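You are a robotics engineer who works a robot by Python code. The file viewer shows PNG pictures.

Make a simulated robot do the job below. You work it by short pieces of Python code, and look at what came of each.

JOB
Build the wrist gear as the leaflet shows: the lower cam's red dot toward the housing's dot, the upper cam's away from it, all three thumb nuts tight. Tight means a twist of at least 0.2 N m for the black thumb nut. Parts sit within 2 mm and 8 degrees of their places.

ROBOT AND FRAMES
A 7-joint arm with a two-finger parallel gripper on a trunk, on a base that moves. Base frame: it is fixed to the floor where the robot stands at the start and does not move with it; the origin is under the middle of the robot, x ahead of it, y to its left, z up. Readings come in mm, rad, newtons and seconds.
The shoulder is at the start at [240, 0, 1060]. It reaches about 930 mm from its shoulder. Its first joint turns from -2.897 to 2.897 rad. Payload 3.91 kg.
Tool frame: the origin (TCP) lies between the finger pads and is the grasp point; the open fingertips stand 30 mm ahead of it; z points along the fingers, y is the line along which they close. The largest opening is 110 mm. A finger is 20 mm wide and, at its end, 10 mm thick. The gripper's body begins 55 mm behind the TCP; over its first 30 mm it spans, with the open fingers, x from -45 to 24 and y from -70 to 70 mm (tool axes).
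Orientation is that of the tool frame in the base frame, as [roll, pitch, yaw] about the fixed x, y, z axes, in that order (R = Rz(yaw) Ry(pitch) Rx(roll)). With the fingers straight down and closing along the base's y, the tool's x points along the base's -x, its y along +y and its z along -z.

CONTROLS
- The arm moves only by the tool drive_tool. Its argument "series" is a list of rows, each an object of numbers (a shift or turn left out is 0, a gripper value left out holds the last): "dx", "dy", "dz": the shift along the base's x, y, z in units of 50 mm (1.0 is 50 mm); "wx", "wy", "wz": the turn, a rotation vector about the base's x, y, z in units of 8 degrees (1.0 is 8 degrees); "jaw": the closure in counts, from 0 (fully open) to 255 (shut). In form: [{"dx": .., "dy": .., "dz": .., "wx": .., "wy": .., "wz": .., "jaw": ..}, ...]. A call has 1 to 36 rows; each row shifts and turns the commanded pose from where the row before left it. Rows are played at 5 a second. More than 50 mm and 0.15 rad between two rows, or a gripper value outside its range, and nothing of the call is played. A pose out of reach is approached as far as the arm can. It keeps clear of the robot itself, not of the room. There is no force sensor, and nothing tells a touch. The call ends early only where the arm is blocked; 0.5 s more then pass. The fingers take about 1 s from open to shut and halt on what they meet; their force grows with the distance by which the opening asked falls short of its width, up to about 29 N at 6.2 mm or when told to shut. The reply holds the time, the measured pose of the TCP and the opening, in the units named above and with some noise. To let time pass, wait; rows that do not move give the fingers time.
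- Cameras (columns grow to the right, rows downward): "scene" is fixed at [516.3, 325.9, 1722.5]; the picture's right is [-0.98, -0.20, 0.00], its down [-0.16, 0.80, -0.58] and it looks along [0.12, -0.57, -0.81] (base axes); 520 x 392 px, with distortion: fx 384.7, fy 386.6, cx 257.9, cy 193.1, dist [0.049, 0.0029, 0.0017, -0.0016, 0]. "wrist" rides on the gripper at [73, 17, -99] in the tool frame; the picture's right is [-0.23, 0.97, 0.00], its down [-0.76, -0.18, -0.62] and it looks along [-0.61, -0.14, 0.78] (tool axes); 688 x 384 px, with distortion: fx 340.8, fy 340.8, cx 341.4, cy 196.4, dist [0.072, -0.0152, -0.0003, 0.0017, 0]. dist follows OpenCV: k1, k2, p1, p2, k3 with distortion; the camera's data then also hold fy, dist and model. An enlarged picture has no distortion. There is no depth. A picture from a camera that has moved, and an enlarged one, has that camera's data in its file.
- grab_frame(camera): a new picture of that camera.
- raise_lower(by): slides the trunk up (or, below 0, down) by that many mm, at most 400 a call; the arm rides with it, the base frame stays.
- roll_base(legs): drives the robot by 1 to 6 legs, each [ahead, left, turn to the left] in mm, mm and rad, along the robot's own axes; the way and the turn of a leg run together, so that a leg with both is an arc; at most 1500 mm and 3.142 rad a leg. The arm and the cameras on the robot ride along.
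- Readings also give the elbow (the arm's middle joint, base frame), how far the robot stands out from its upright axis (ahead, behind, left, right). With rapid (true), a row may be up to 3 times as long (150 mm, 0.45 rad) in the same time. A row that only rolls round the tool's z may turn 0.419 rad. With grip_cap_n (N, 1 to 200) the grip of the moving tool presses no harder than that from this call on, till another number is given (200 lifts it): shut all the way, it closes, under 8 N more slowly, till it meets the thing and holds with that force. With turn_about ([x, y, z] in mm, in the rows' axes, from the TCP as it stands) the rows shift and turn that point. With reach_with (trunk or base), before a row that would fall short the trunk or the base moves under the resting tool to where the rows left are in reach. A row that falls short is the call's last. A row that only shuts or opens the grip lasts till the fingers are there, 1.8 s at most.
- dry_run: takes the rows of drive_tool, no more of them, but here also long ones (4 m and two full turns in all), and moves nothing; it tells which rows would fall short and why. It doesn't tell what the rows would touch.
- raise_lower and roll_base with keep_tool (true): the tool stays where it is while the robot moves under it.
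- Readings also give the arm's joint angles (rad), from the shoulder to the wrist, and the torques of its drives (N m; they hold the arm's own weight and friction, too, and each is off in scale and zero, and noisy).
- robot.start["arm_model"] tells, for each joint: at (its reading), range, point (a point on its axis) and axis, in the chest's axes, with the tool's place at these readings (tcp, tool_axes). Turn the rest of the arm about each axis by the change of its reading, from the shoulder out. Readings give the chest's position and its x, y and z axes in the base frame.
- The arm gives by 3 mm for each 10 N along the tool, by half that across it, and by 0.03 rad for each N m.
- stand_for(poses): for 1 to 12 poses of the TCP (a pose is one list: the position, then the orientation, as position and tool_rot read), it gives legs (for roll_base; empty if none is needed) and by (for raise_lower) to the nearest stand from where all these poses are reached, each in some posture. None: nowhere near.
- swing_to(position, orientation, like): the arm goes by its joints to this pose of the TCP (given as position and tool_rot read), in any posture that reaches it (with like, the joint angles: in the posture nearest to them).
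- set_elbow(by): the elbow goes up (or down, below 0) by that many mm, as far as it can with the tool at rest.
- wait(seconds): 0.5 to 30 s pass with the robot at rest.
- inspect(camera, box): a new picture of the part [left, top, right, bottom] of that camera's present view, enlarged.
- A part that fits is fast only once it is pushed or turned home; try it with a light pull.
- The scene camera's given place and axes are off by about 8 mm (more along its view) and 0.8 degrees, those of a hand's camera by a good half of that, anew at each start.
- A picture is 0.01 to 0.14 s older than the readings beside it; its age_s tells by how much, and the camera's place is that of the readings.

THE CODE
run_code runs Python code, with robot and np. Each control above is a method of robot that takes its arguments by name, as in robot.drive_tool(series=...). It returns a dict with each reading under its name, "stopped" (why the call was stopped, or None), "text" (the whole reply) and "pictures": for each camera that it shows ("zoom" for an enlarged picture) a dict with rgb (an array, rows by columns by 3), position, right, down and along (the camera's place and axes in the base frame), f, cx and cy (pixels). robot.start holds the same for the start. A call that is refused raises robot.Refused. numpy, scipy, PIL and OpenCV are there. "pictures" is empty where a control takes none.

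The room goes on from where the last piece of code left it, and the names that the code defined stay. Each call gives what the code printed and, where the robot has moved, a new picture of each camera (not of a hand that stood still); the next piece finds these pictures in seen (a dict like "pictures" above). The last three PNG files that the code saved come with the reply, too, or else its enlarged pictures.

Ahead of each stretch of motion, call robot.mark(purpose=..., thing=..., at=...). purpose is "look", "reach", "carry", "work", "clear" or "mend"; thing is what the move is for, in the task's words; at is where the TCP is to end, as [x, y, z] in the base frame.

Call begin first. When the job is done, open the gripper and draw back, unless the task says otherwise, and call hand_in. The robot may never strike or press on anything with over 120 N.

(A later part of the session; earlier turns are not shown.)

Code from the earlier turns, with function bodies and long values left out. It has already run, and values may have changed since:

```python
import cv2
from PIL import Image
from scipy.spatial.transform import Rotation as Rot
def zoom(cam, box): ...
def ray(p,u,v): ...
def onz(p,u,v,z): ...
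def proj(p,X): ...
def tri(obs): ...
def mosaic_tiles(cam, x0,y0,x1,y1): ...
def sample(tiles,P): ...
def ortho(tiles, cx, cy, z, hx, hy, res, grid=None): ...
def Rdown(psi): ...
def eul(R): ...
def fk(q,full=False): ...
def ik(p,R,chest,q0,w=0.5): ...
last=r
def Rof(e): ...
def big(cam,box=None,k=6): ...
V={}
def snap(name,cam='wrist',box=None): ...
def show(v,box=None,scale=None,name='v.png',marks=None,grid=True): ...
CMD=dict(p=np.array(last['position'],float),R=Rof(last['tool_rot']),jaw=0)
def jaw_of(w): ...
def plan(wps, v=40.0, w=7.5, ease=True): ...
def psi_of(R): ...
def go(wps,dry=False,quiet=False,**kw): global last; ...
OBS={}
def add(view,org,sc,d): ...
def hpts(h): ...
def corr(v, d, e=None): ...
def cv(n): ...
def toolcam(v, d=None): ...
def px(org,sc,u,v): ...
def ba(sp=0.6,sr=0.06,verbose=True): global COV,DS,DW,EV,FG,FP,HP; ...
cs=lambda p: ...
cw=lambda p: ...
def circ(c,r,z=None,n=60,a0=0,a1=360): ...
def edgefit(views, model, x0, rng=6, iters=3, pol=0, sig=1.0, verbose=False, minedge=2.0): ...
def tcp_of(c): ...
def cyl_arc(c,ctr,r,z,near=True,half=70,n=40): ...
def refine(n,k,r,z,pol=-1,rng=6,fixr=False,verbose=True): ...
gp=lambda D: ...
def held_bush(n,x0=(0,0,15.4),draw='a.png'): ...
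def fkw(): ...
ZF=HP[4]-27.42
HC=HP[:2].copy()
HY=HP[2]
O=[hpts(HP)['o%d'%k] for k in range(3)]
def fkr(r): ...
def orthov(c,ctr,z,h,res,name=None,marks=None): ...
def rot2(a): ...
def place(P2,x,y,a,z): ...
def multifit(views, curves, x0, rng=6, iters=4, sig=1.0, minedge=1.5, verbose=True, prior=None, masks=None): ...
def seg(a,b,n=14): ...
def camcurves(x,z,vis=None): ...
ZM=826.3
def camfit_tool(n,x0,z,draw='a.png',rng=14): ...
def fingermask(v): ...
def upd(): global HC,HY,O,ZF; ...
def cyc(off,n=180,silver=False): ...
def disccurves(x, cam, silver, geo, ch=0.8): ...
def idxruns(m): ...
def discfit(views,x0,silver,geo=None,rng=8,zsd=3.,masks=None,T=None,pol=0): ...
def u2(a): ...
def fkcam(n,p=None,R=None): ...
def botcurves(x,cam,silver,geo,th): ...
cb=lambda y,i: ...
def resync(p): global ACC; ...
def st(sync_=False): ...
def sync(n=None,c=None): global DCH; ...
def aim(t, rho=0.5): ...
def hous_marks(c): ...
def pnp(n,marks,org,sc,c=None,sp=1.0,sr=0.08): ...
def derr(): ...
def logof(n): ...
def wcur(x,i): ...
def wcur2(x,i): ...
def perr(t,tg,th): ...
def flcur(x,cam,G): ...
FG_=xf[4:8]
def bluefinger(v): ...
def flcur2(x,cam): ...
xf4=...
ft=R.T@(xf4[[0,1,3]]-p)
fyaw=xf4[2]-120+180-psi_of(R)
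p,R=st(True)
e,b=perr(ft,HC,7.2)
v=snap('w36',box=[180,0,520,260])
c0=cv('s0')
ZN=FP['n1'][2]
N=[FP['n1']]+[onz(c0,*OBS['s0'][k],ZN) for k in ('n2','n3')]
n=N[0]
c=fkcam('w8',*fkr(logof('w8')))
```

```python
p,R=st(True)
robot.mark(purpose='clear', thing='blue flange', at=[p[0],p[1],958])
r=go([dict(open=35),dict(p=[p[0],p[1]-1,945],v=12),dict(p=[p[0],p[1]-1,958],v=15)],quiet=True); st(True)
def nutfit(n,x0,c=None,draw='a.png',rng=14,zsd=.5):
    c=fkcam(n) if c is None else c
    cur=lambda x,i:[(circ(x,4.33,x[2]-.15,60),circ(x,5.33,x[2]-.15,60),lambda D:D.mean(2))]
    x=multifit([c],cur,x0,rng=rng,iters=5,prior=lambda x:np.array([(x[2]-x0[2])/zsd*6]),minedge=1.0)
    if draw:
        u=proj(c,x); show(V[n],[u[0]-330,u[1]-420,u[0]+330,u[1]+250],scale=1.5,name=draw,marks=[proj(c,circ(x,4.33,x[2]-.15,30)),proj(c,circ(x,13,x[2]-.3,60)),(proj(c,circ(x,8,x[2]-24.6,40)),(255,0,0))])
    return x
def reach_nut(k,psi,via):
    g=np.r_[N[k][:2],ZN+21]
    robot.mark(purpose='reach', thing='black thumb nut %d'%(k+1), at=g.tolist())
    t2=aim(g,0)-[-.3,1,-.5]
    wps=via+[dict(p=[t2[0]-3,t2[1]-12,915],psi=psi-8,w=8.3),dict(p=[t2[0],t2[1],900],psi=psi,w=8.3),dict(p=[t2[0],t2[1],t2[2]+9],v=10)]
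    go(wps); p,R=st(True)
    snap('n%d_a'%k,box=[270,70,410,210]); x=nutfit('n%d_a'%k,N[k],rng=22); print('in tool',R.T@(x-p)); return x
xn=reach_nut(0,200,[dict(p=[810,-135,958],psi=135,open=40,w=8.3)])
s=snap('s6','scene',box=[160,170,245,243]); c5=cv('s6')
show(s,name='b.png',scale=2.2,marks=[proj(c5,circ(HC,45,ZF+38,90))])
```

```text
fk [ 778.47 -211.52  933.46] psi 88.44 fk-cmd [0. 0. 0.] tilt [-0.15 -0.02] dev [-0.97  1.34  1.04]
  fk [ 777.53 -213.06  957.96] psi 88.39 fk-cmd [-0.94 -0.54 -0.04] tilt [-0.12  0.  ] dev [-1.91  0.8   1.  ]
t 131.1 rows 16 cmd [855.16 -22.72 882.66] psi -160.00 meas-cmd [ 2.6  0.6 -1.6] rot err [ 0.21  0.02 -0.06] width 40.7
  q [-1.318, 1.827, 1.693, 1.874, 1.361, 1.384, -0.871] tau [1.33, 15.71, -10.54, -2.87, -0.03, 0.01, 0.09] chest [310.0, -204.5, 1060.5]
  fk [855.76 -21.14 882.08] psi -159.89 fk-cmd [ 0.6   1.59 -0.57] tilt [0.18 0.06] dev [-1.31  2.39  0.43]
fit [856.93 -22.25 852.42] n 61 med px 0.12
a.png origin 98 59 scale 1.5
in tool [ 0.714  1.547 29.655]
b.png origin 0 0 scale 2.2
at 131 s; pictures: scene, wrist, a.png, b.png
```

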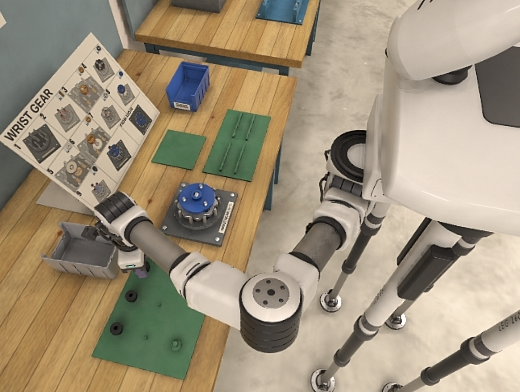

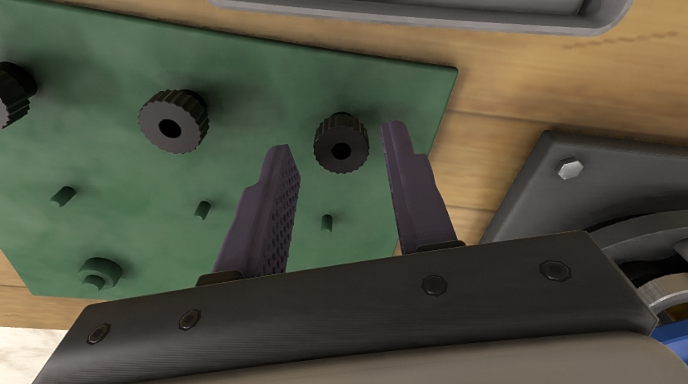

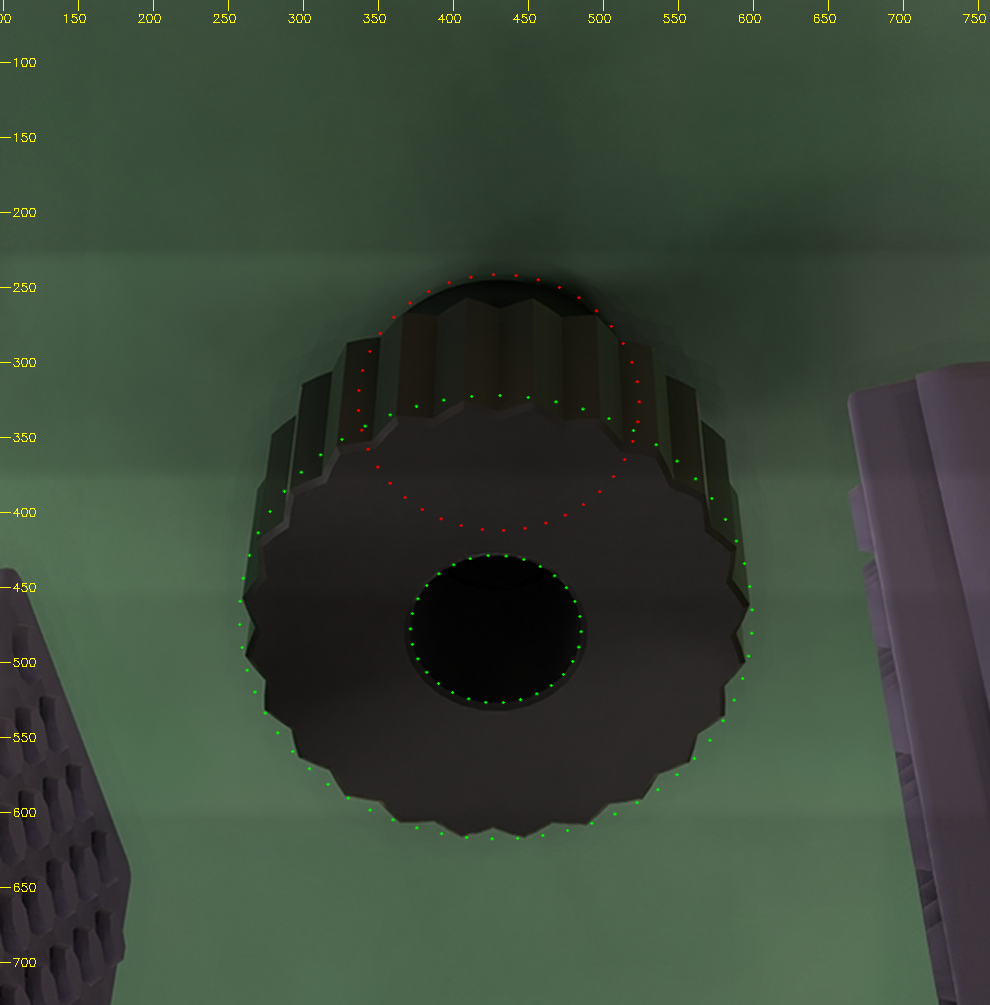

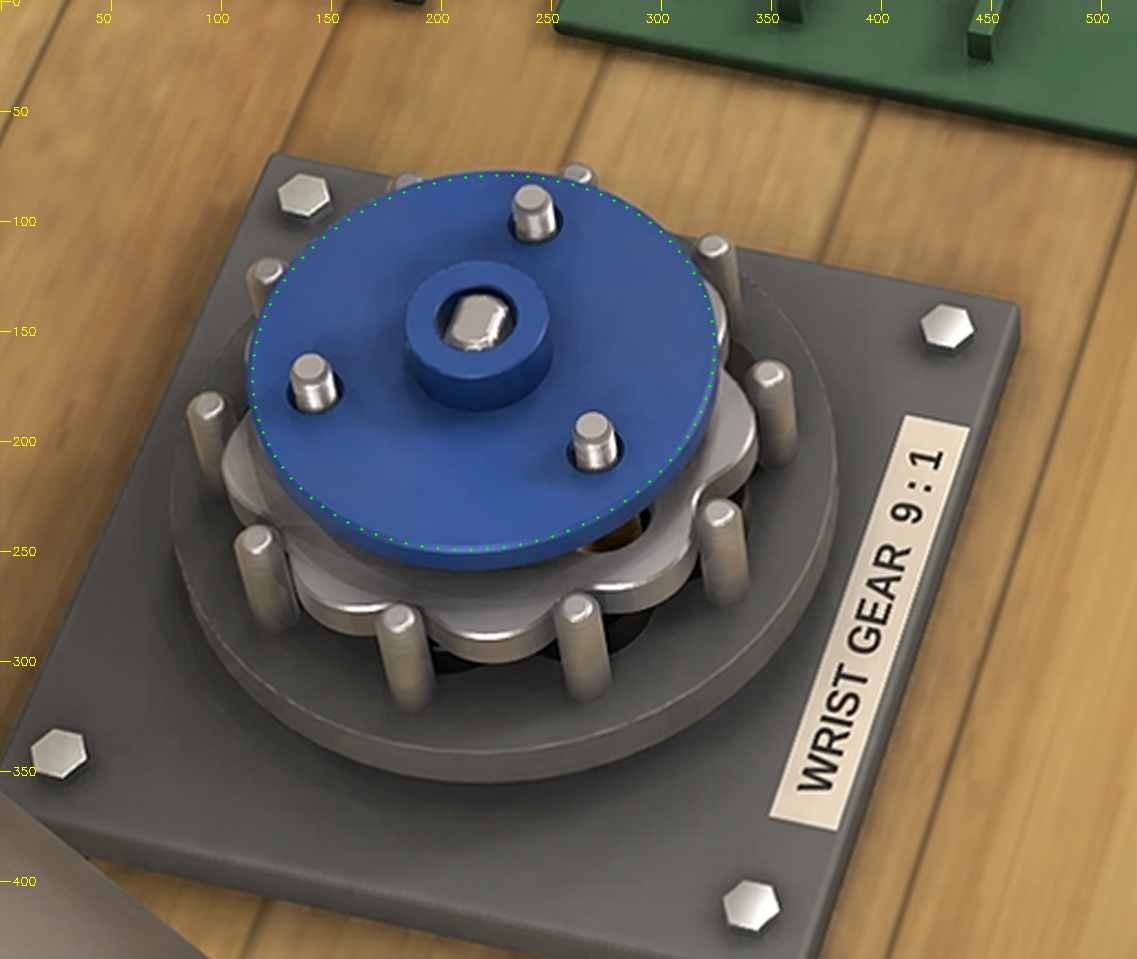

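```python
def nutfit(n,x0,c=None,draw='a.png',rng=14,zsd=.15):
    c=fkcam(n) if c is None else c
    cur=lambda x,i:[(circ(x,4.38,x[2]-.3,60),circ(x,5.38,x[2]-.3,60),lambda D:D.mean(2))]
    x=multifit([c],cur,x0,rng=rng,iters=5,prior=lambda x:np.full(30,(x[2]-x0[2])/zsd),minedge=1.0)
    if draw:
        u=proj(c,x); show(V[n],[u[0]-330,u[1]-420,u[0]+330,u[1]+250],scale=1.5,name=draw,marks=[proj(c,circ(x,4.38,x[2]-.3,30)),proj(c,circ(x,13,x[2]-.4,60)),(proj(c,circ(x,8,x[2]-24.6,40)),(255,0,0))])
    return x
p,R=fkw(); xn=nutfit('n0_a',np.r_[xn[:2],ZN+.3],draw=None); e=R.T@(xn-p); print(e)
g=p+R@np.array([.6*e[0],.65*e[1],e[2]-21])
r=go([dict(p=g,v=5),dict(open=0)]); p,R=st(True)
snap('n0_b',box=[270,70,410,210]); xn2=nutfit('n0_b',xn,rng=14); nt=R.T@(xn2-p); print('in tool',nt)
```

```text
fit [856.26 -22.32 851.45] n 90 med px 0.03
[ 0.055  1.388 30.627]
t 132.6 rows 3 cmd [856.09 -21.94 872.45] psi -160.00 meas-cmd [ 2.3 -1.3 -0.3] rot err [ 0.11 -0.02 -0.06] width 24.9
  q [-1.312, 1.815, 1.707, 1.876, 1.377, 1.372, -0.878] tau [1.24, 15.83, -10.72, -2.73, -0.09, 0.05, 0.06] chest [310.0, -204.5, 1060.5]
  fk [856.59 -22.86 873.22] psi -159.92 fk-cmd [ 0.49 -0.92  0.76] tilt [ 0.14 -0.03] dev [-0.82  1.46  1.19]
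fit [856.71 -22.78 851.45] n 85 med px 0.02
a.png origin 79 126 scale 1.5
in tool [ 0.115  0.008 21.767]
at 133 s; pictures: scene, wrist, a.png
```

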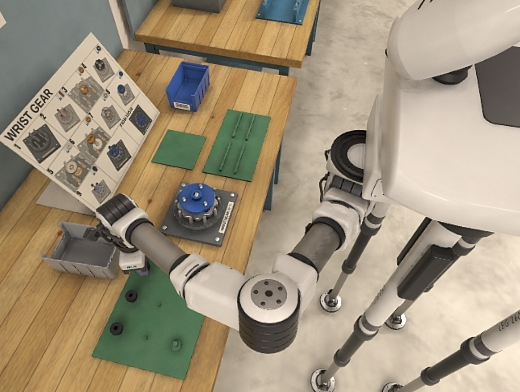

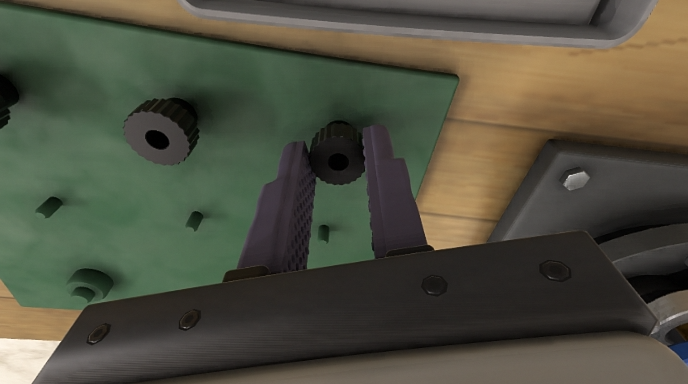

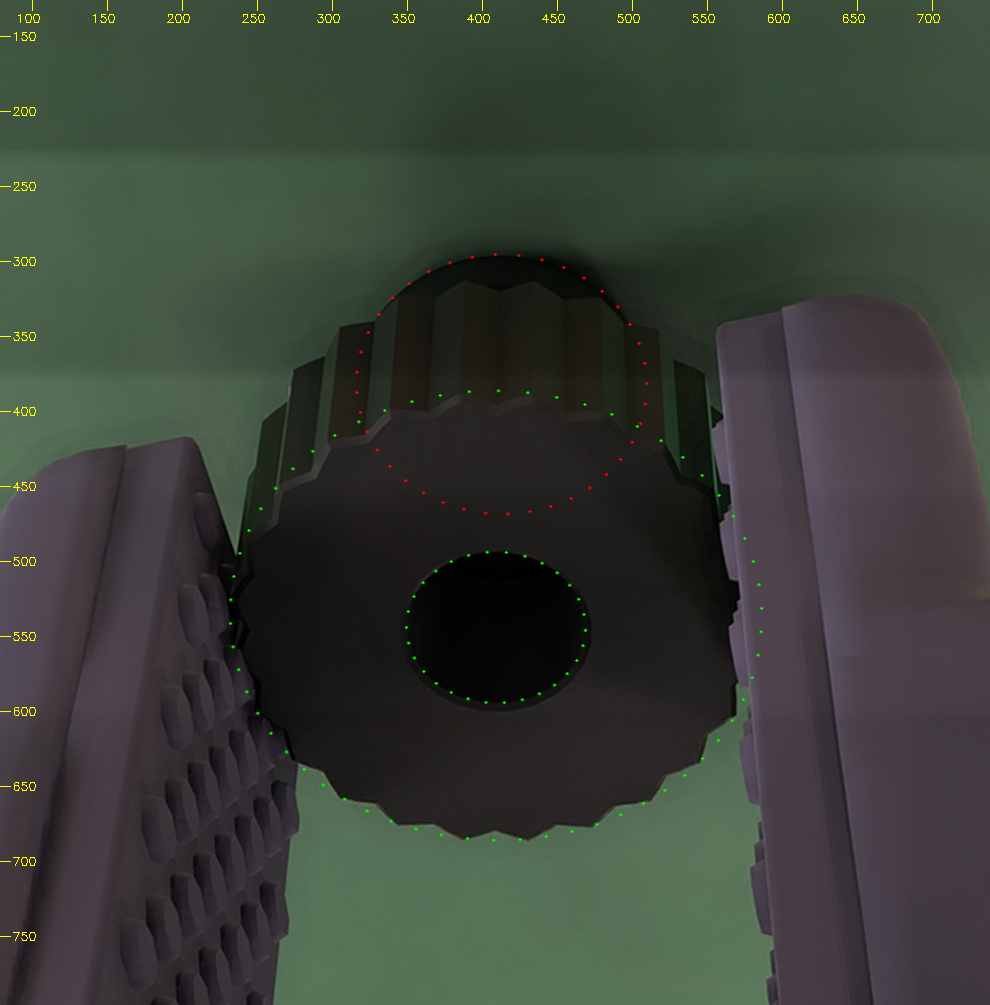

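```python
def carry_nut(k,j,psi,via):
    tg=O[j]-Rdown(psi)@(nt+[0,0,25])
    robot.mark(purpose='carry', thing='black thumb nut %d'%(k+1), at=(tg-[0,0,3]).tolist())
    t2=aim(tg,0)-[-.7,1.1,-.5]; g=CMD['p'].copy()
    wps=[dict(p=g+[0,0,16],v=16)]+via+[dict(p=[t2[0],t2[1],t2[2]+16],psi=psi,w=8.3),dict(p=[t2[0],t2[1],t2[2]+5],v=6)]
    go(wps); p,R=st(True); n='n%d_c'%k
    v=snap(n,box=[180,0,520,260]); c=fkcam(n)
    x=nutfit(n,p+R@nt,draw=None,rng=6); print('in tool',R.T@(x-p))
    show(v,name='a.png',marks=hous_marks(c),scale=.7157); perr(nt+[0,0,25],O[j],0)
carry_nut(0,0,272,[dict(p=[845,-55,935],psi=215,w=8.3),dict(p=[812,-150,973],psi=247,w=8.3)])
print(last['text'])
```

```text
t 135.5 rows 13 cmd [ 776.96 -243.79  963.17] psi -88.00 meas-cmd [ 0.6 -1.1 -1.5] rot err [-0.41  0.19 -0.1 ] width 24.9
  q [-1.066, 1.92, 1.424, 2.217, 1.201, 1.471, -2.765] tau [1.46, 12.63, -9.4, -3.46, 0.01, 0.01, -0.01] chest [310.6, -205.2, 1061.5]
  fk [ 776.51 -244.43  962.38] psi -87.94 fk-cmd [-0.45 -0.64 -0.8 ] tilt [-0.27  0.14] dev [-1.26  0.82  0.4 ]
fit [ 776.47 -244.42  940.61] n 89 med px 0.24
in tool [ 0.115  0.011 21.763]
a.png origin 0 0 scale 0.7157
  part err [-0.67 -0.5 ] bottom 915.6
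clock: 135.5
position: [777.6, -244.9, 961.7]
tool_rot: [-3.138, 0.007, 1.604]
width: 24.9
joint angles: [-1.066, 1.92, 1.424, 2.217, 1.201, 1.471, -2.765]
joint torques: [1.46, 12.63, -9.4, -3.46, 0.01, 0.01, -0.01]
elbow: [601.2, 75.7, 1191.2]
joints allow a turn about the tool's z of: [5.76, -0.349]
trunk travel left (down, up): [-575.0, 107.0]
robot x, y, heading: [168.0, -205.1, 0.001]
stands out: [664.0, 340.0, 348.0, 340.0]
chest position: [310.6, -205.2, 1061.5]
chest axes: [[1.0, -0.0012, -0.0001], [0.0012, 1.0, 0.0001], [0.0001, -0.0001, 1.0]]
at 136 s; pictures: scene, wrist, a.png
```

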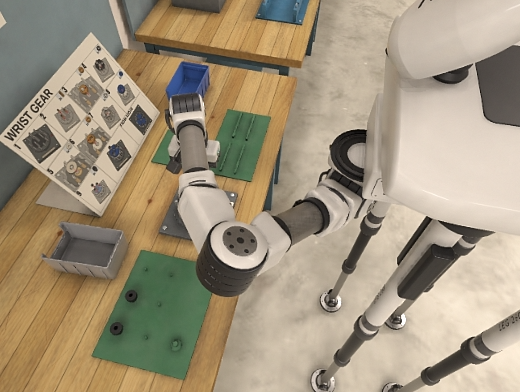

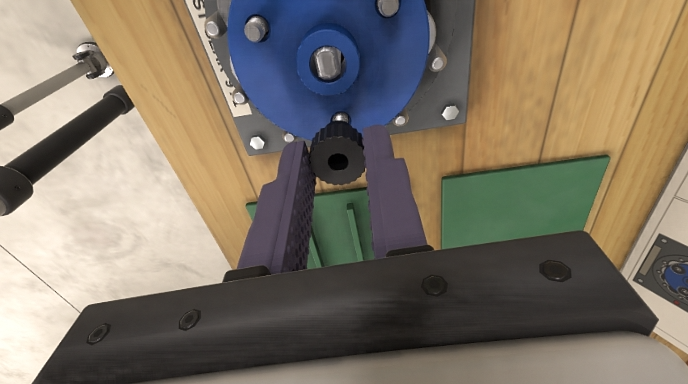

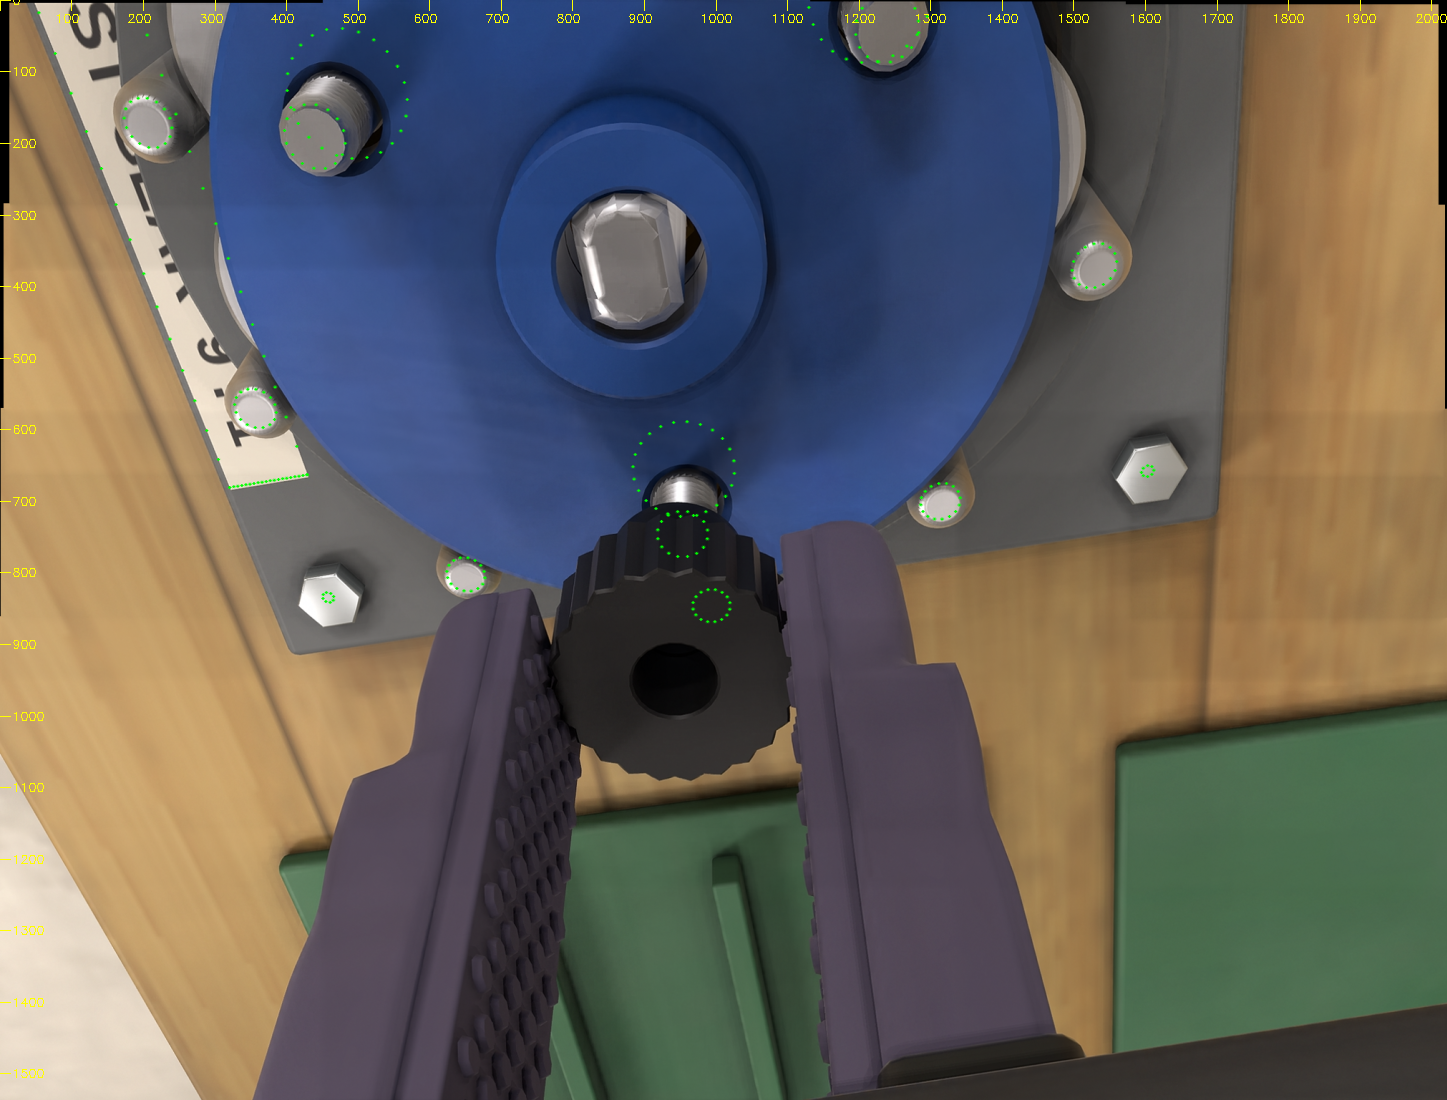

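```python
c=pnp('n0_c',dict(r7=(147,124),r8=(255,411),r9=(465,578),r1=(940,504),r2=(1096,266),o2=(314,141),sh=(626,262),bmm=(330,599),bpm=(1151,470),l0=(230,489),l1=(308,477)),(0,0),.7157)
p,R=sync(c=c); nb=nt+[0,0,25]; e,b=perr(nb,O[0],0)
r=go([dict(p=p+np.r_[-.55*e,910.8-b],n=2)]); p,R=st(True); e,b=perr(nb,O[0],0)
assert np.linalg.norm(e)<1.3
r=go([dict(p=p+np.r_[-.3*e,904.5-b],v=1.6)]); p,R=st(); e,b=perr(nb,O[0],0)
z=zoom('wrist',[280,90,394,200])
```

```text
pnp [ 0.27 -0.03 -0.61  0.01  0.07 -0.14] res [1.5 0.3 2.  2.4 0.4 2.9 4.4 1.2 2.  0.4 0.8]
true [ 776.47 -244.41  961.78] psi -88.08 tilt [-0.26  0.2 ] true-cmd [-0.04  0.02 -0.6 ] true-fk [-0.04  0.02 -0.6 ]
  part err [-0.71 -0.47] bottom 915.0
t 136.3 rows 2 cmd [ 776.86 -244.15  957.57] psi -88.00 meas-cmd [ 0.8 -1.  -0.8] rot err [-0.29  0.2  -0.1 ] width 24.9
  q [-1.065, 1.916, 1.435, 2.22, 1.21, 1.464, -2.766] tau [1.27, 11.81, -9.51, -3.44, -0.05, 0.0, 0.01] chest [310.6, -205.1, 1061.5]
  fk [ 776.68 -244.12  957.29] psi -87.94 fk-cmd [-0.18  0.03 -0.27] tilt [-0.29  0.17] dev [-1.49  0.88 -0.48]
  part err [-0.54 -0.2 ] bottom 910.5
t 137.3 rows 4 cmd [ 776.84 -244.06  951.27] psi -88.00 meas-cmd [-0.  -0.7 -0.4] rot err [-0.29  0.08 -0.04] width 24.9
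  q [-1.063, 1.911, 1.447, 2.224, 1.222, 1.456, -2.77] tau [1.64, 13.27, -9.17, -2.5, -0.52, 0.05, 0.0] chest [310.8, -205.1, 1061.5]
  fk [ 776.95 -244.17  952.22] psi -87.88 fk-cmd [ 0.11 -0.12  0.95] tilt [-0.32  0.12] dev [-1.37  0.76  0.47]
  part err [-0.22 -0.28] bottom 905.5
at 137 s; pictures: scene, wrist, 883_zoom.png
```

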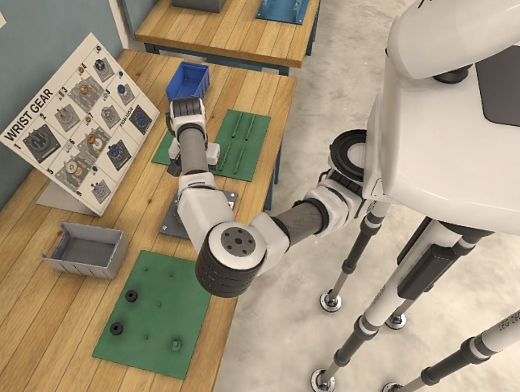

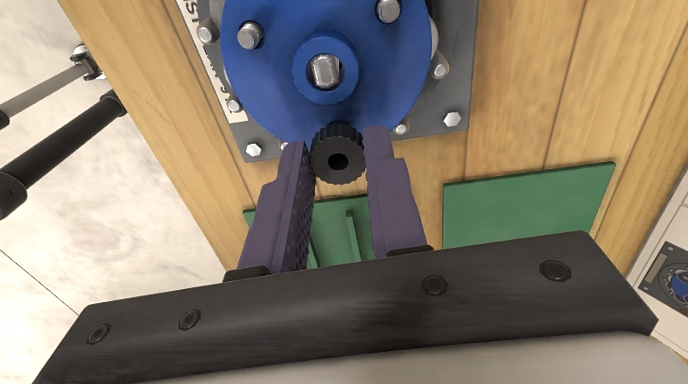

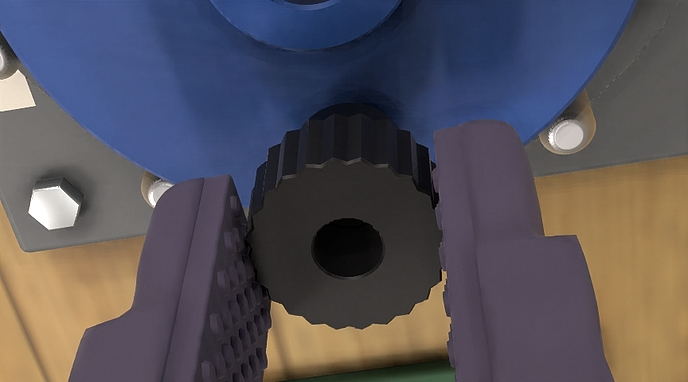

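```python
robot.mark(purpose='work', thing='black thumb nut 1', at=[p[0],p[1],946.6])
def force(tau0=None):
    q=np.array(last['joint angles']); pp,RR,pts,axs=fk(q,True)
    J=np.r_[np.cross(axs,(pp-pts)/1000).T,axs.T]
    dt_=np.array(last['joint torques'])-tau0
    w=np.array([.5,.5,.5,.4,.1,.1,.05])
    A=np.r_[J.T/w[:,None],np.diag([0,0,0,2,2,0.])]; F=np.linalg.lstsq(A,np.r_[dt_/w,np.zeros(6)],rcond=None)[0]
    return F
TAU0=np.array([1.35,12.4,-9.5,-3.3,0,0,0.])
print('F by tool',force(TAU0).round(2))
r=go([dict(p=CMD['p']+[0,0,-2],n=2)]); p,R=st(); e,b=perr(nb,O[0],0); print('F by tool',force(TAU0).round(2))
```

```text
F by tool [-2.27 -0.8   0.6   0.04  0.03  0.  ]
t 138.0 rows 2 cmd [ 776.84 -244.06  949.27] psi -88.00 meas-cmd [-0.1 -0.8  1.5] rot err [-0.17 -0.1   0.02] width 24.6
  q [-1.063, 1.915, 1.449, 2.227, 1.227, 1.454, -2.772] tau [1.02, 11.51, -6.25, -1.18, -0.77, 0.85, -0.02] chest [310.4, -205.2, 1061.7]
  fk [ 777.06 -243.72  951.98] psi -87.92 fk-cmd [0.22 0.34 2.71] tilt [-0.01 -0.16] dev [-1.27  1.22  2.23]
  part err [0.11 0.43] bottom 905.2
F by tool [-4.02  1.62 -7.12  0.14  0.21  0.02]
at 138 s; pictures: scene, wrist
```

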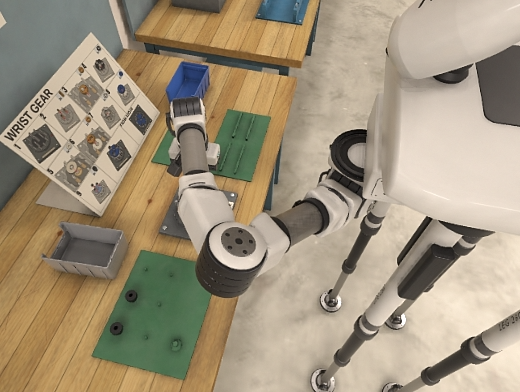

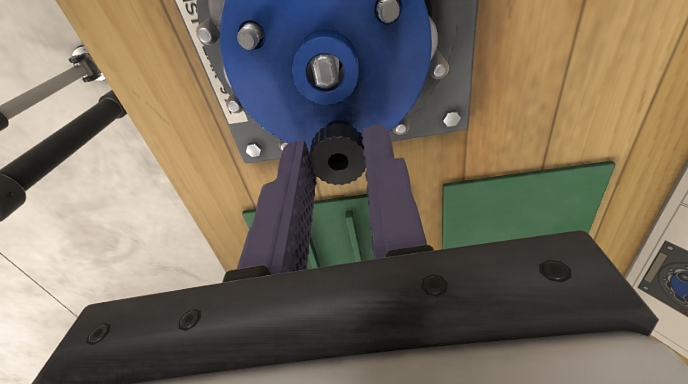

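```python
def turn(deg,step=23.,jaw=None,quiet=False,**kw):
    # deg<0: clockwise from above; pure roll rows
    n=int(np.ceil(abs(deg)/step)); R0=CMD['R']; wps=[dict(R=Rot.from_euler('z',deg*(i+1)/n,degrees=True).as_matrix()@R0,w=30) for i in range(n)]
    if jaw is not None: wps=[dict(open=jaw)]+wps
    return go(wps,quiet=quiet,**kw)
def rep():
    p,R=st(); print('  F',force(TAU0).round(2),'tau7',last['joint torques'][6],'q7',last['joint angles'][6],'yaw lag %.2f'%np.degrees(Rot.from_matrix(R@CMD['R'].T).as_rotvec()[2])); return p,R
r=turn(-160); p,R=rep(); e,b=perr(nb,O[0],0)
z=zoom('wrist',[280,90,394,200])
```

```text
t 139.7 rows 7 cmd [ 776.84 -244.06  949.27] psi 112.00 meas-cmd [1.4 0.3 2.2] rot err [-0.11 -0.02  0.28] width 24.7
  q [-1.019, 1.674, 1.339, 2.225, 1.347, 1.686, -0.049] tau [1.49, 13.25, -8.17, -1.71, -0.2, 0.07, 0.09] chest [310.4, -205.1, 1061.3]
  fk [ 777.59 -243.9   951.31] psi 112.28 fk-cmd [0.75 0.16 2.04] tilt [-0.19 -0.1 ] dev [-0.74  1.03  1.56]
  F [-3.22 -0.6  -2.74  0.17 -0.45 -0.09] tau7 0.09 q7 -0.049 yaw lag 0.28
  part err [ 0.63 -0.13] bottom 904.5
at 140 s; pictures: scene, wrist, 888_zoom.png
```

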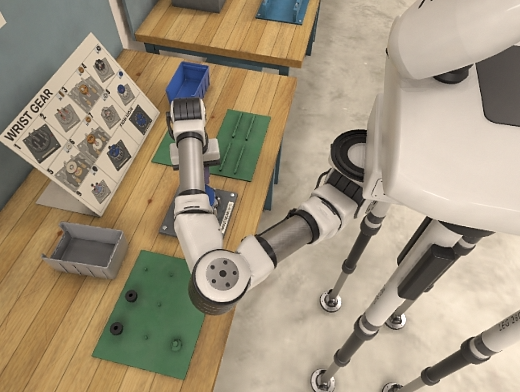

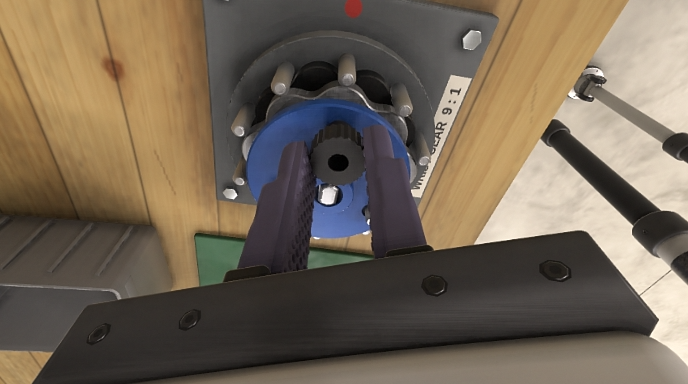

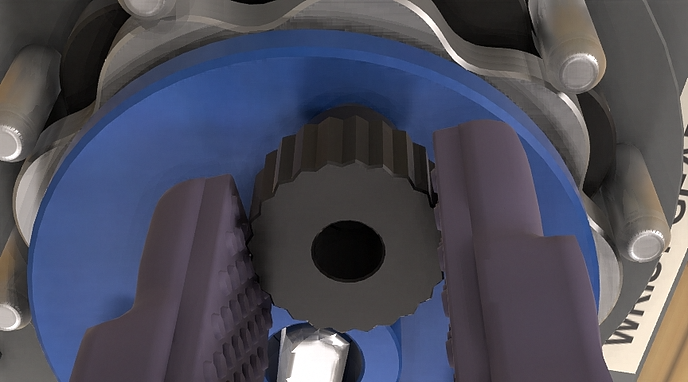

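```python
r=turn(-162); p,R=rep(); e,b=perr(nb,O[0],0); print([l for l in last['text'].split('\n') if 'allow' in l])
v=snap('n0_d',box=[180,0,520,260]); c=fkcam('n0_d')
x=nutfit('n0_d',p+R@nt,draw=None,rng=6); print('in tool',R.T@(x-p))
show(v,name='a.png',marks=hous_marks(c),scale=.7157)
```

```text
t 141.8 rows 8 cmd [ 776.84 -244.06  949.27] psi -50.00 meas-cmd [ 1.2 -1.2  1.4] rot err [ 0.18 -0.04 -0.11] width 24.7
  q [-1.002, 1.621, 1.307, 2.224, 1.37, 1.749, 2.77] tau [2.23, 12.39, -8.79, -2.22, -0.29, -0.08, 0.05] chest [309.9, -204.9, 1058.4]
  fk [ 777.23 -244.    950.47] psi -50.10 fk-cmd [0.39 0.06 1.21] tilt [ 0.09 -0.08] dev [-1.1   0.94  0.73]
  F [-1.95 -1.98 -1.71  0.24 -0.15 -0.05] tau7 0.05 q7 2.77 yaw lag -0.10
  part err [0.15 0.21] bottom 903.7
["joints allow a turn about the tool's z of: [0.175, -5.934]"]
fit [ 777.4  -244.14  928.71] n 87 med px 0.01
in tool [-0.225 -0.009 21.766]
a.png origin 0 0 scale 0.7157
at 142 s; pictures: scene, wrist, a.png
```

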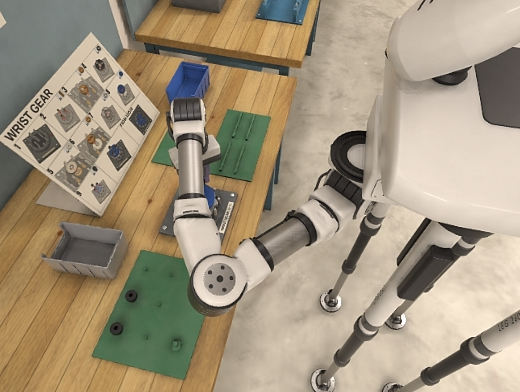

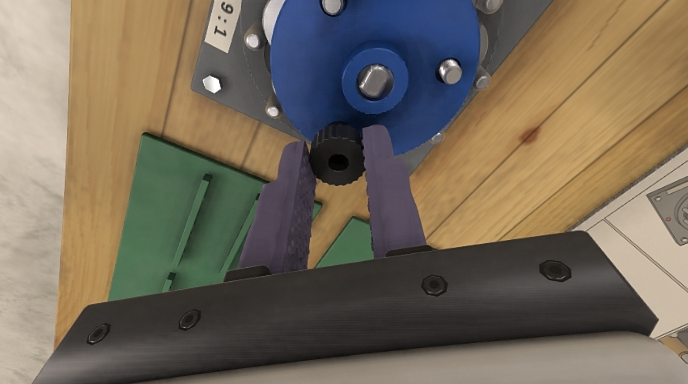

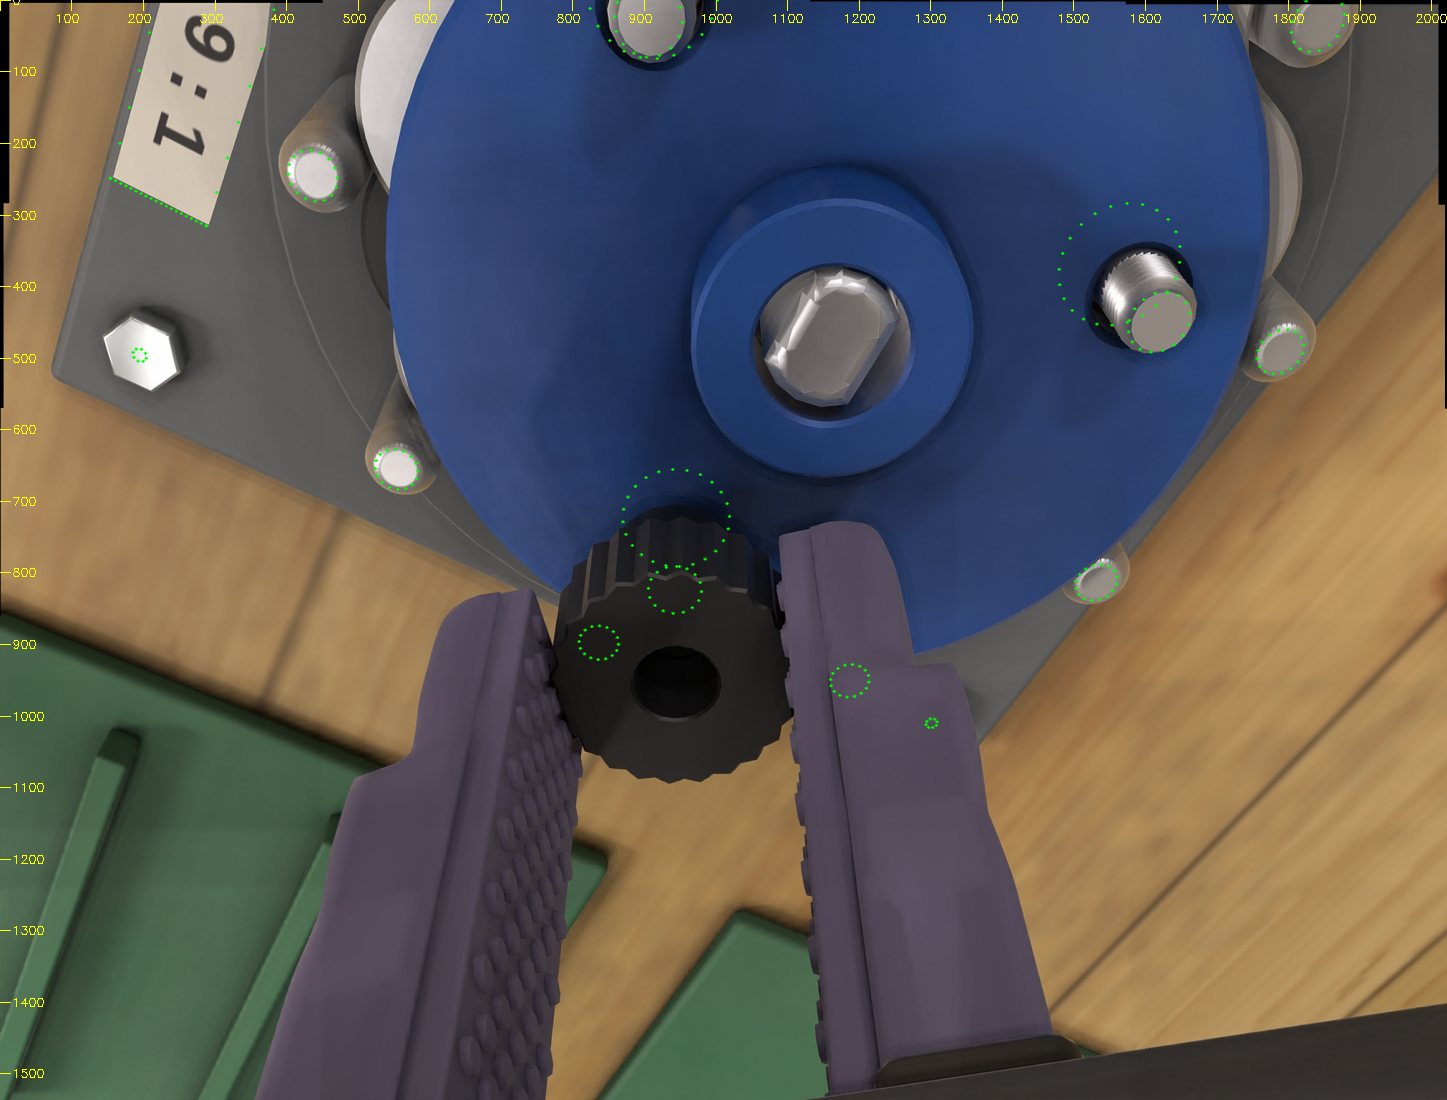

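```python
def rolls(deg,R0,step=23.):
    n=int(np.ceil(abs(deg)/step)); return [dict(R=Rot.from_euler('z',deg*(i+1)/n,degrees=True).as_matrix()@R0,w=30) for i in range(n)]
def rewind(deg=322,shift=(0,0,0)):
    wps=[dict(open=36)]+rolls(deg,CMD['R'])
    if np.linalg.norm(shift)>0: wps[0]['p']=CMD['p']+np.array(shift); wps[0]['n']=1
    go(wps,quiet=True); return st()
def stroke(deg=322,press=0.9):
    go([dict(open=0)],quiet=True); p0,R0=fkw()
    go([dict(p=CMD['p']+[0,0,-press])]+rolls(-deg,CMD['R'])); p,R=rep(); print('  sank %.2f'%(p0[2]-p[2])); return p0[2]-p[2]
def nut_top(n,j,z0,draw=None):
    # the nut is on the stud's axis, so the picture of its hole gives its height
    snap(n,box=[280,90,394,200]); c=fkcam(n)
    x=nutfit(n,np.r_[O[j][:2],z0],draw=draw,rng=16); d=x-c['position']; d/=np.linalg.norm(d)
    t=((O[j][:2]-c['position'][:2])@d[:2])/(d[:2]@d[:2]); X=c['position']+t*d
    p,R=fkw(); print('  nut top by sight %.2f'%X[2],'side',(X[:2]-O[j][:2]).round(2),'in tool',(R.T@(x-p)).round(2)); return X[2]
p,R=rewind()
zt=nut_top('t',0,928.7)
s=stroke()
```

```text
fk [ 777.04 -243.97  949.09] psi -87.77 fk-cmd [ 0.2   0.09 -0.18] tilt [ 0.06 -0.06] dev [-1.29  0.97 -0.66]
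fit [ 776.83 -243.83  928.7 ] n 88 med px 0.12
  nut top by sight 928.47 side [-0.28  0.06] in tool [ 0.13 -0.23 20.38]
t 149.7 rows 15 cmd [ 776.84 -244.06  948.37] psi -50.00 meas-cmd [ 0.8 -1.   0. ] rot err [-0.18  0.12  0.06] width 24.5
  q [-1.011, 1.634, 1.333, 2.227, 1.372, 1.717, 2.775] tau [1.28, 13.62, -10.08, -2.34, 0.03, 0.14, -0.04] chest [310.4, -205.0, 1063.4]
  fk [ 777.57 -243.8   948.8 ] psi -49.93 fk-cmd [0.73 0.26 0.43] tilt [-0.15  0.06] dev [-0.75  1.13 -0.04]
  F [-2.75 -0.12  2.17  0.19 -0.53  0.04] tau7 -0.04 q7 2.775 yaw lag 0.07
  sank 0.29
at 150 s; pictures: scene, wrist, 913_zoom.png, 914_zoom.png
```

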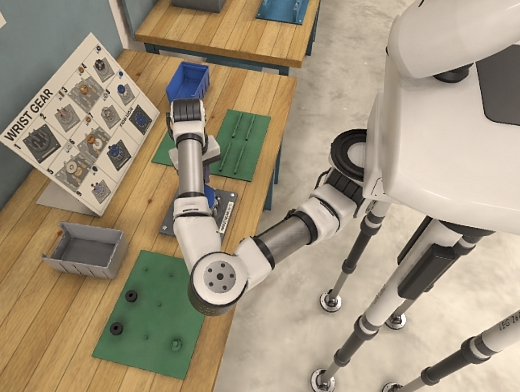

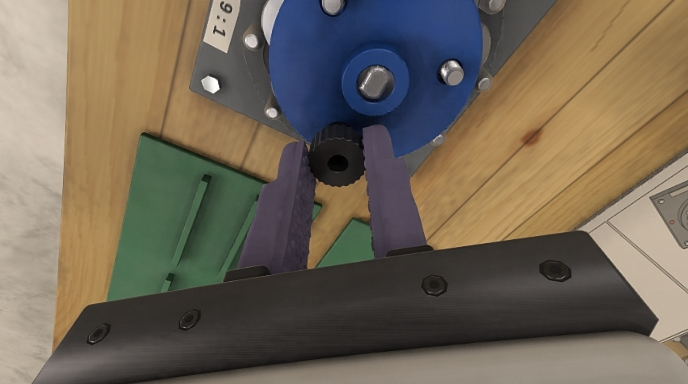

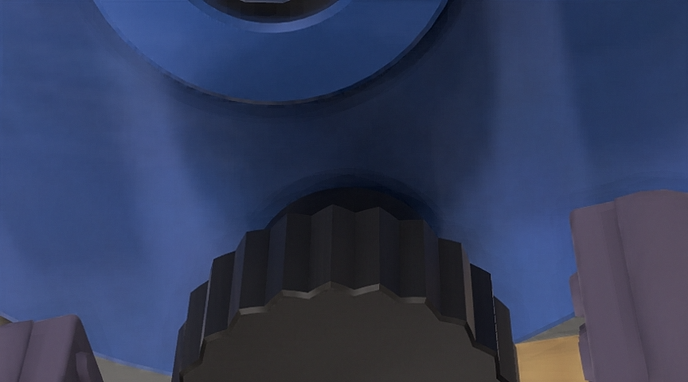

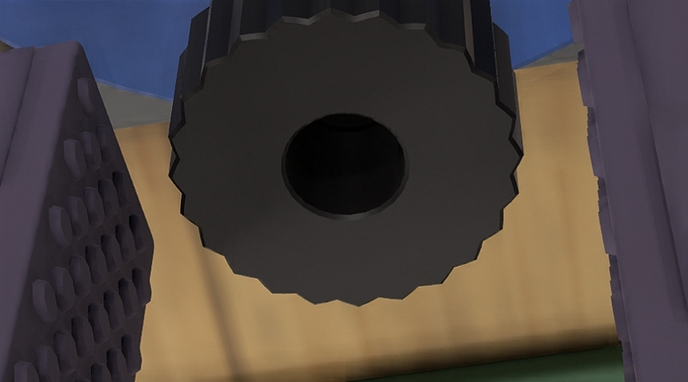

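```python
REFM={'n0_d':dict(r8=(316,175),r9=(397,467),r1=(1099,581),r2=(1282,349),o1=(1161,322),bmm=(141,355),l0=(113,177),l1=(208,224))}
def track(ref,new,win=45,srch=60):
    g0=cv2.cvtColor(V[ref]['rgb'],cv2.COLOR_RGB2GRAY); g1=cv2.cvtColor(V[new]['rgb'],cv2.COLOR_RGB2GRAY); out={}
    for k,uv in REFM[ref].items():
        u=px((0,0),.7157,*uv); x,y=int(round(u[0])),int(round(u[1]))
        T=g0[y-win:y+win+1,x-win:x+win+1]; x0,y0=max(0,x-win-srch),max(0,y-win-srch); S=g1[y0:y+win+srch+1,x0:x+win+srch+1]
        M=cv2.matchTemplate(S,T,cv2.TM_CCOEFF_NORMED); _,mx,_,(a,b)=cv2.minMaxLoc(M)
        if mx<.75 or a in (0,M.shape[1]-1) or b in (0,M.shape[0]-1): continue
        da=.5*(M[b,a-1]-M[b,a+1])/(M[b,a-1]-2*M[b,a]+M[b,a+1]); db=.5*(M[b-1,a]-M[b+1,a])/(M[b-1,a]-2*M[b,a]+M[b+1,a])
        out[k]=(x0+a+da+win+u[0]-x,y0+b+db+win+u[1]-y)
    return out
def height(n,c,j,z0):
    x=nutfit(n,np.r_[O[j][:2],z0],c=c,draw=None,rng=16); d=x-c['position']; d/=np.linalg.norm(d)
    t=((O[j][:2]-c['position'][:2])@d[:2])/(d[:2]@d[:2]); X=c['position']+t*d
    p,R=tcp_of(c); print('  nut top by sight %.2f'%X[2],'side',(X[:2]-O[j][:2]).round(2),'tcp',p.round(2),'in tool',(R.T@(X-p)).round(2)); return X[2]
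cA=pnp('n0_d',REFM['n0_d'],(0,0),.7157,c=fkcam('n0_d',*fkr(logof('n0_d')))); height('n0_d',cA,0,928.7)
v=snap('n0_e',box=[180,0,520,260]); cB=pnp('n0_e',track('n0_d','n0_e'),(0,0),1); height('n0_e',cB,0,927.5)
u=proj(cB,[O[0][0],O[0][1],915]); b=[u[0]-250,u[1]-280,u[0]+250,u[1]+300]
Image.fromarray(np.hstack([show(V[k],b,scale=1.5,name=None) for k in ('n0_d','n0_e')])).save('a.png')
```

```text
pnp [-0.43 -0.04  0.26 -0.1  -0.2  -0.39] res [  1.6   5.2 341.7 315.4  11.3   2.5   0.9   0.6]
fit [ 777.06 -244.95  928.7 ] n 87 med px 0.18
  nut top by sight 929.94 side [-0.37 -0.18] tcp [ 776.67 -244.45  950.98] in tool [ 0.23  0.1  21.04]
pnp [-0.29 -0.43 -0.59 -0.07 -0.23 -0.5 ] res [  1.1   5.5 346.9 317.4  12.2   2.8   0.9   0.4]
fit [ 777.09 -244.99  927.51] n 86 med px 0.22
  nut top by sight 928.81 side [-0.36 -0.17] tcp [ 777.06 -244.67  948.45] in tool [ 0.67  0.04 19.64]
at 150 s; pictures: a.png
```

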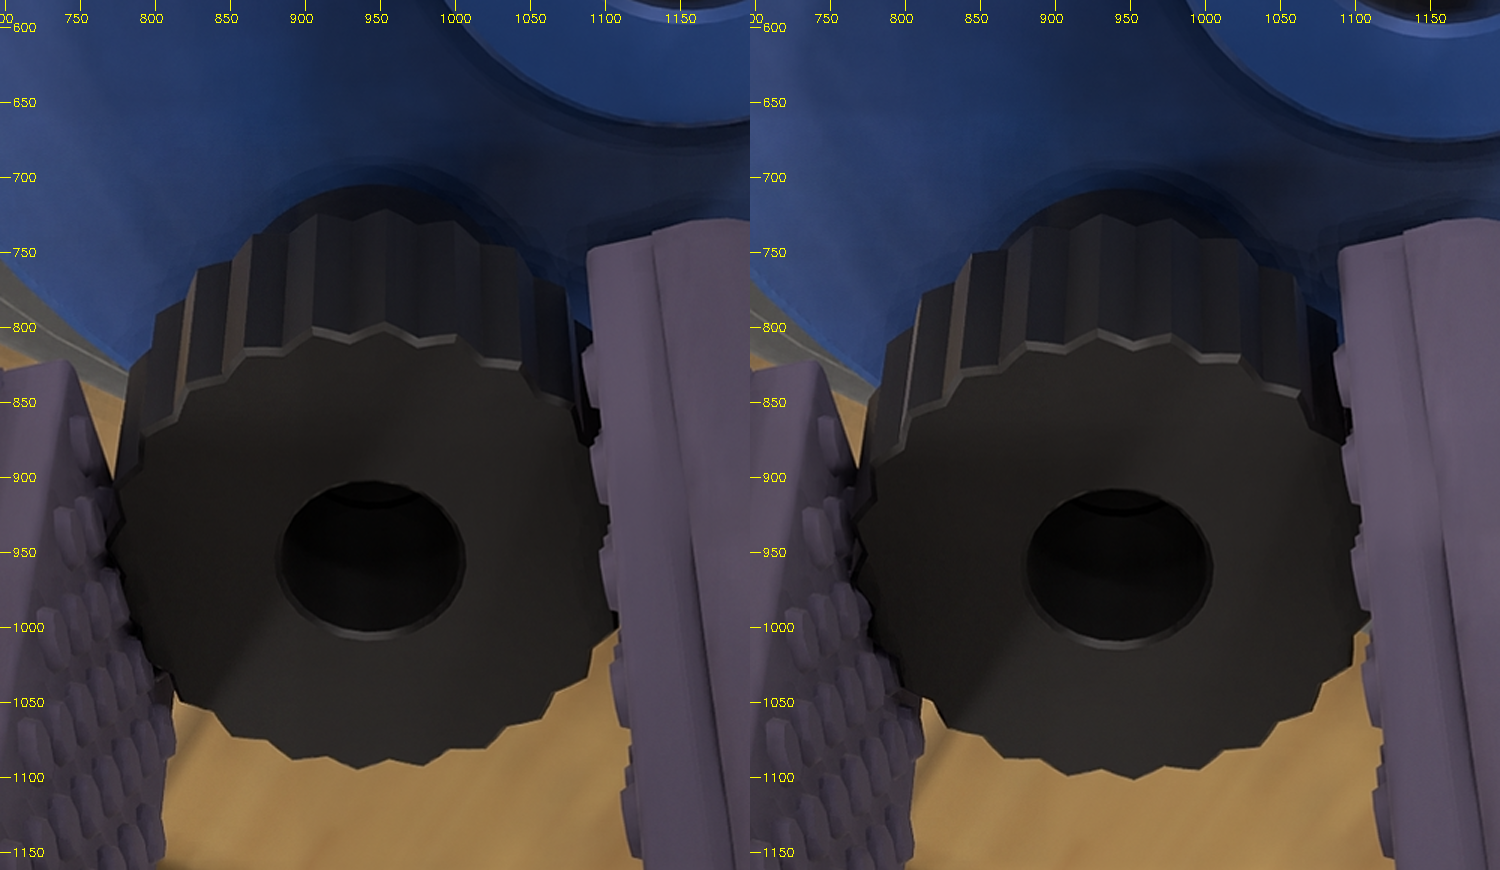

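```python
m=REFM['n0_d']; m['r3']=m.pop('r2'); m['r2']=m.pop('r1')
cA=pnp('n0_d',REFM['n0_d'],(0,0),.7157,c=fkcam('n0_d',*fkr(logof('n0_d')))); height('n0_d',cA,0,928.7)
cB=pnp('n0_e',track('n0_d','n0_e'),(0,0),1); height('n0_e',cB,0,927.5)
# flange top height by sight
for n,c in (('n0_d',cA),('n0_e',cB)):
    x=multifit([c],lambda x,i:[(circ([x[0],x[1],x[2]+11.5],7.77,None,60),circ([x[0],x[1],x[2]+11.5],8.77,None,60),1)],[HC[0],HC[1],900],rng=10,prior=lambda x:np.full(30,(x[2]-900)/.2))
vs=[cB,V['n0_c']['c'],cv('s6')]
def fc(x,i):
    cam=vs[i]['position']; C=flcur([x[0],x[1],HY,x[2]],cam,FG_); return [C[3],C[4]]
x=multifit(vs,fc,[HC[0],HC[1],900],rng=6)
```

```text
pnp [-0.21 -0.13  0.15 -0.02  0.   -0.02] res [0.9 2.3 1.9 1.6 0.9 0.9 1.7 1.2]
fit [ 777.21 -244.43  928.7 ] n 87 med px 0.03
  nut top by sight 929.33 side [-0.04 -0.02] tcp [ 776.99 -244.17  950.65] in tool [ 0.06  0.06 21.32]
pnp [-0.06 -0.58 -0.74  0.02 -0.   -0.08] res [0.8 2.4 1.8 1.8 0.9 0.6 2.3 1.7]
fit [ 777.24 -244.42  927.5 ] n 88 med px 0.13
  nut top by sight 928.13 side [-0.01 -0.01] tcp [ 777.41 -244.4   948.03] in tool [ 0.51  0.01 19.9 ]
fit [ 777.77 -211.71  900.  ] n 60 med px 0.02
fit [ 777.76 -211.69  900.  ] n 61 med px 0.00
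fit [ 778.   -211.26  900.88] n 207 med px 0.30
at 150 s; pictures: none, as the robot has not moved
```

```python
p,R=rewind(); s=stroke(press=1.1)
v=snap('n0_f',box=[180,0,520,260]); cB=pnp('n0_f',track('n0_d','n0_f'),(0,0),1); height('n0_f',cB,0,927)
```

```text
fk [ 776.88 -244.66  948.14] psi -87.89 fk-cmd [ 0.04 -0.6  -0.23] tilt [-0.12 -0.17] dev [-1.45  0.28 -0.7 ]
t 157.6 rows 15 cmd [ 776.84 -244.06  947.27] psi -50.00 meas-cmd [ 1.4 -1.1  0.1] rot err [-0.04 -0.22 -0.22] width 24.9
  q [-1.011, 1.639, 1.326, 2.227, 1.368, 1.719, 2.779] tau [0.16, 13.43, -9.95, -2.02, 0.1, 0.94, 0.03] chest [310.9, -204.7, 1058.5]
  fk [ 777.62 -243.79  947.03] psi -50.22 fk-cmd [ 0.78  0.27 -0.23] tilt [-0.08 -0.18] dev [-0.71  1.15 -0.71]
  F [-4.56  3.53  1.92  0.2  -0.7  -0.03] tau7 0.03 q7 2.779 yaw lag -0.22
  sank 0.83
pnp [-0.32 -0.6  -0.42 -0.04 -0.   -0.  ] res [1.1 2.3 2.7 1.6 0.7 1.  2.3 1.7]
fit [ 777.11 -244.07  927.  ] n 85 med px 0.03
  nut top by sight 927.07 side [0.02 0.01] tcp [ 777.3  -244.45  946.66] in tool [ 0.53  0.09 19.59]
at 158 s; pictures: scene, wrist, 958_zoom.png, 959_zoom.png, 960_zoom.png
```

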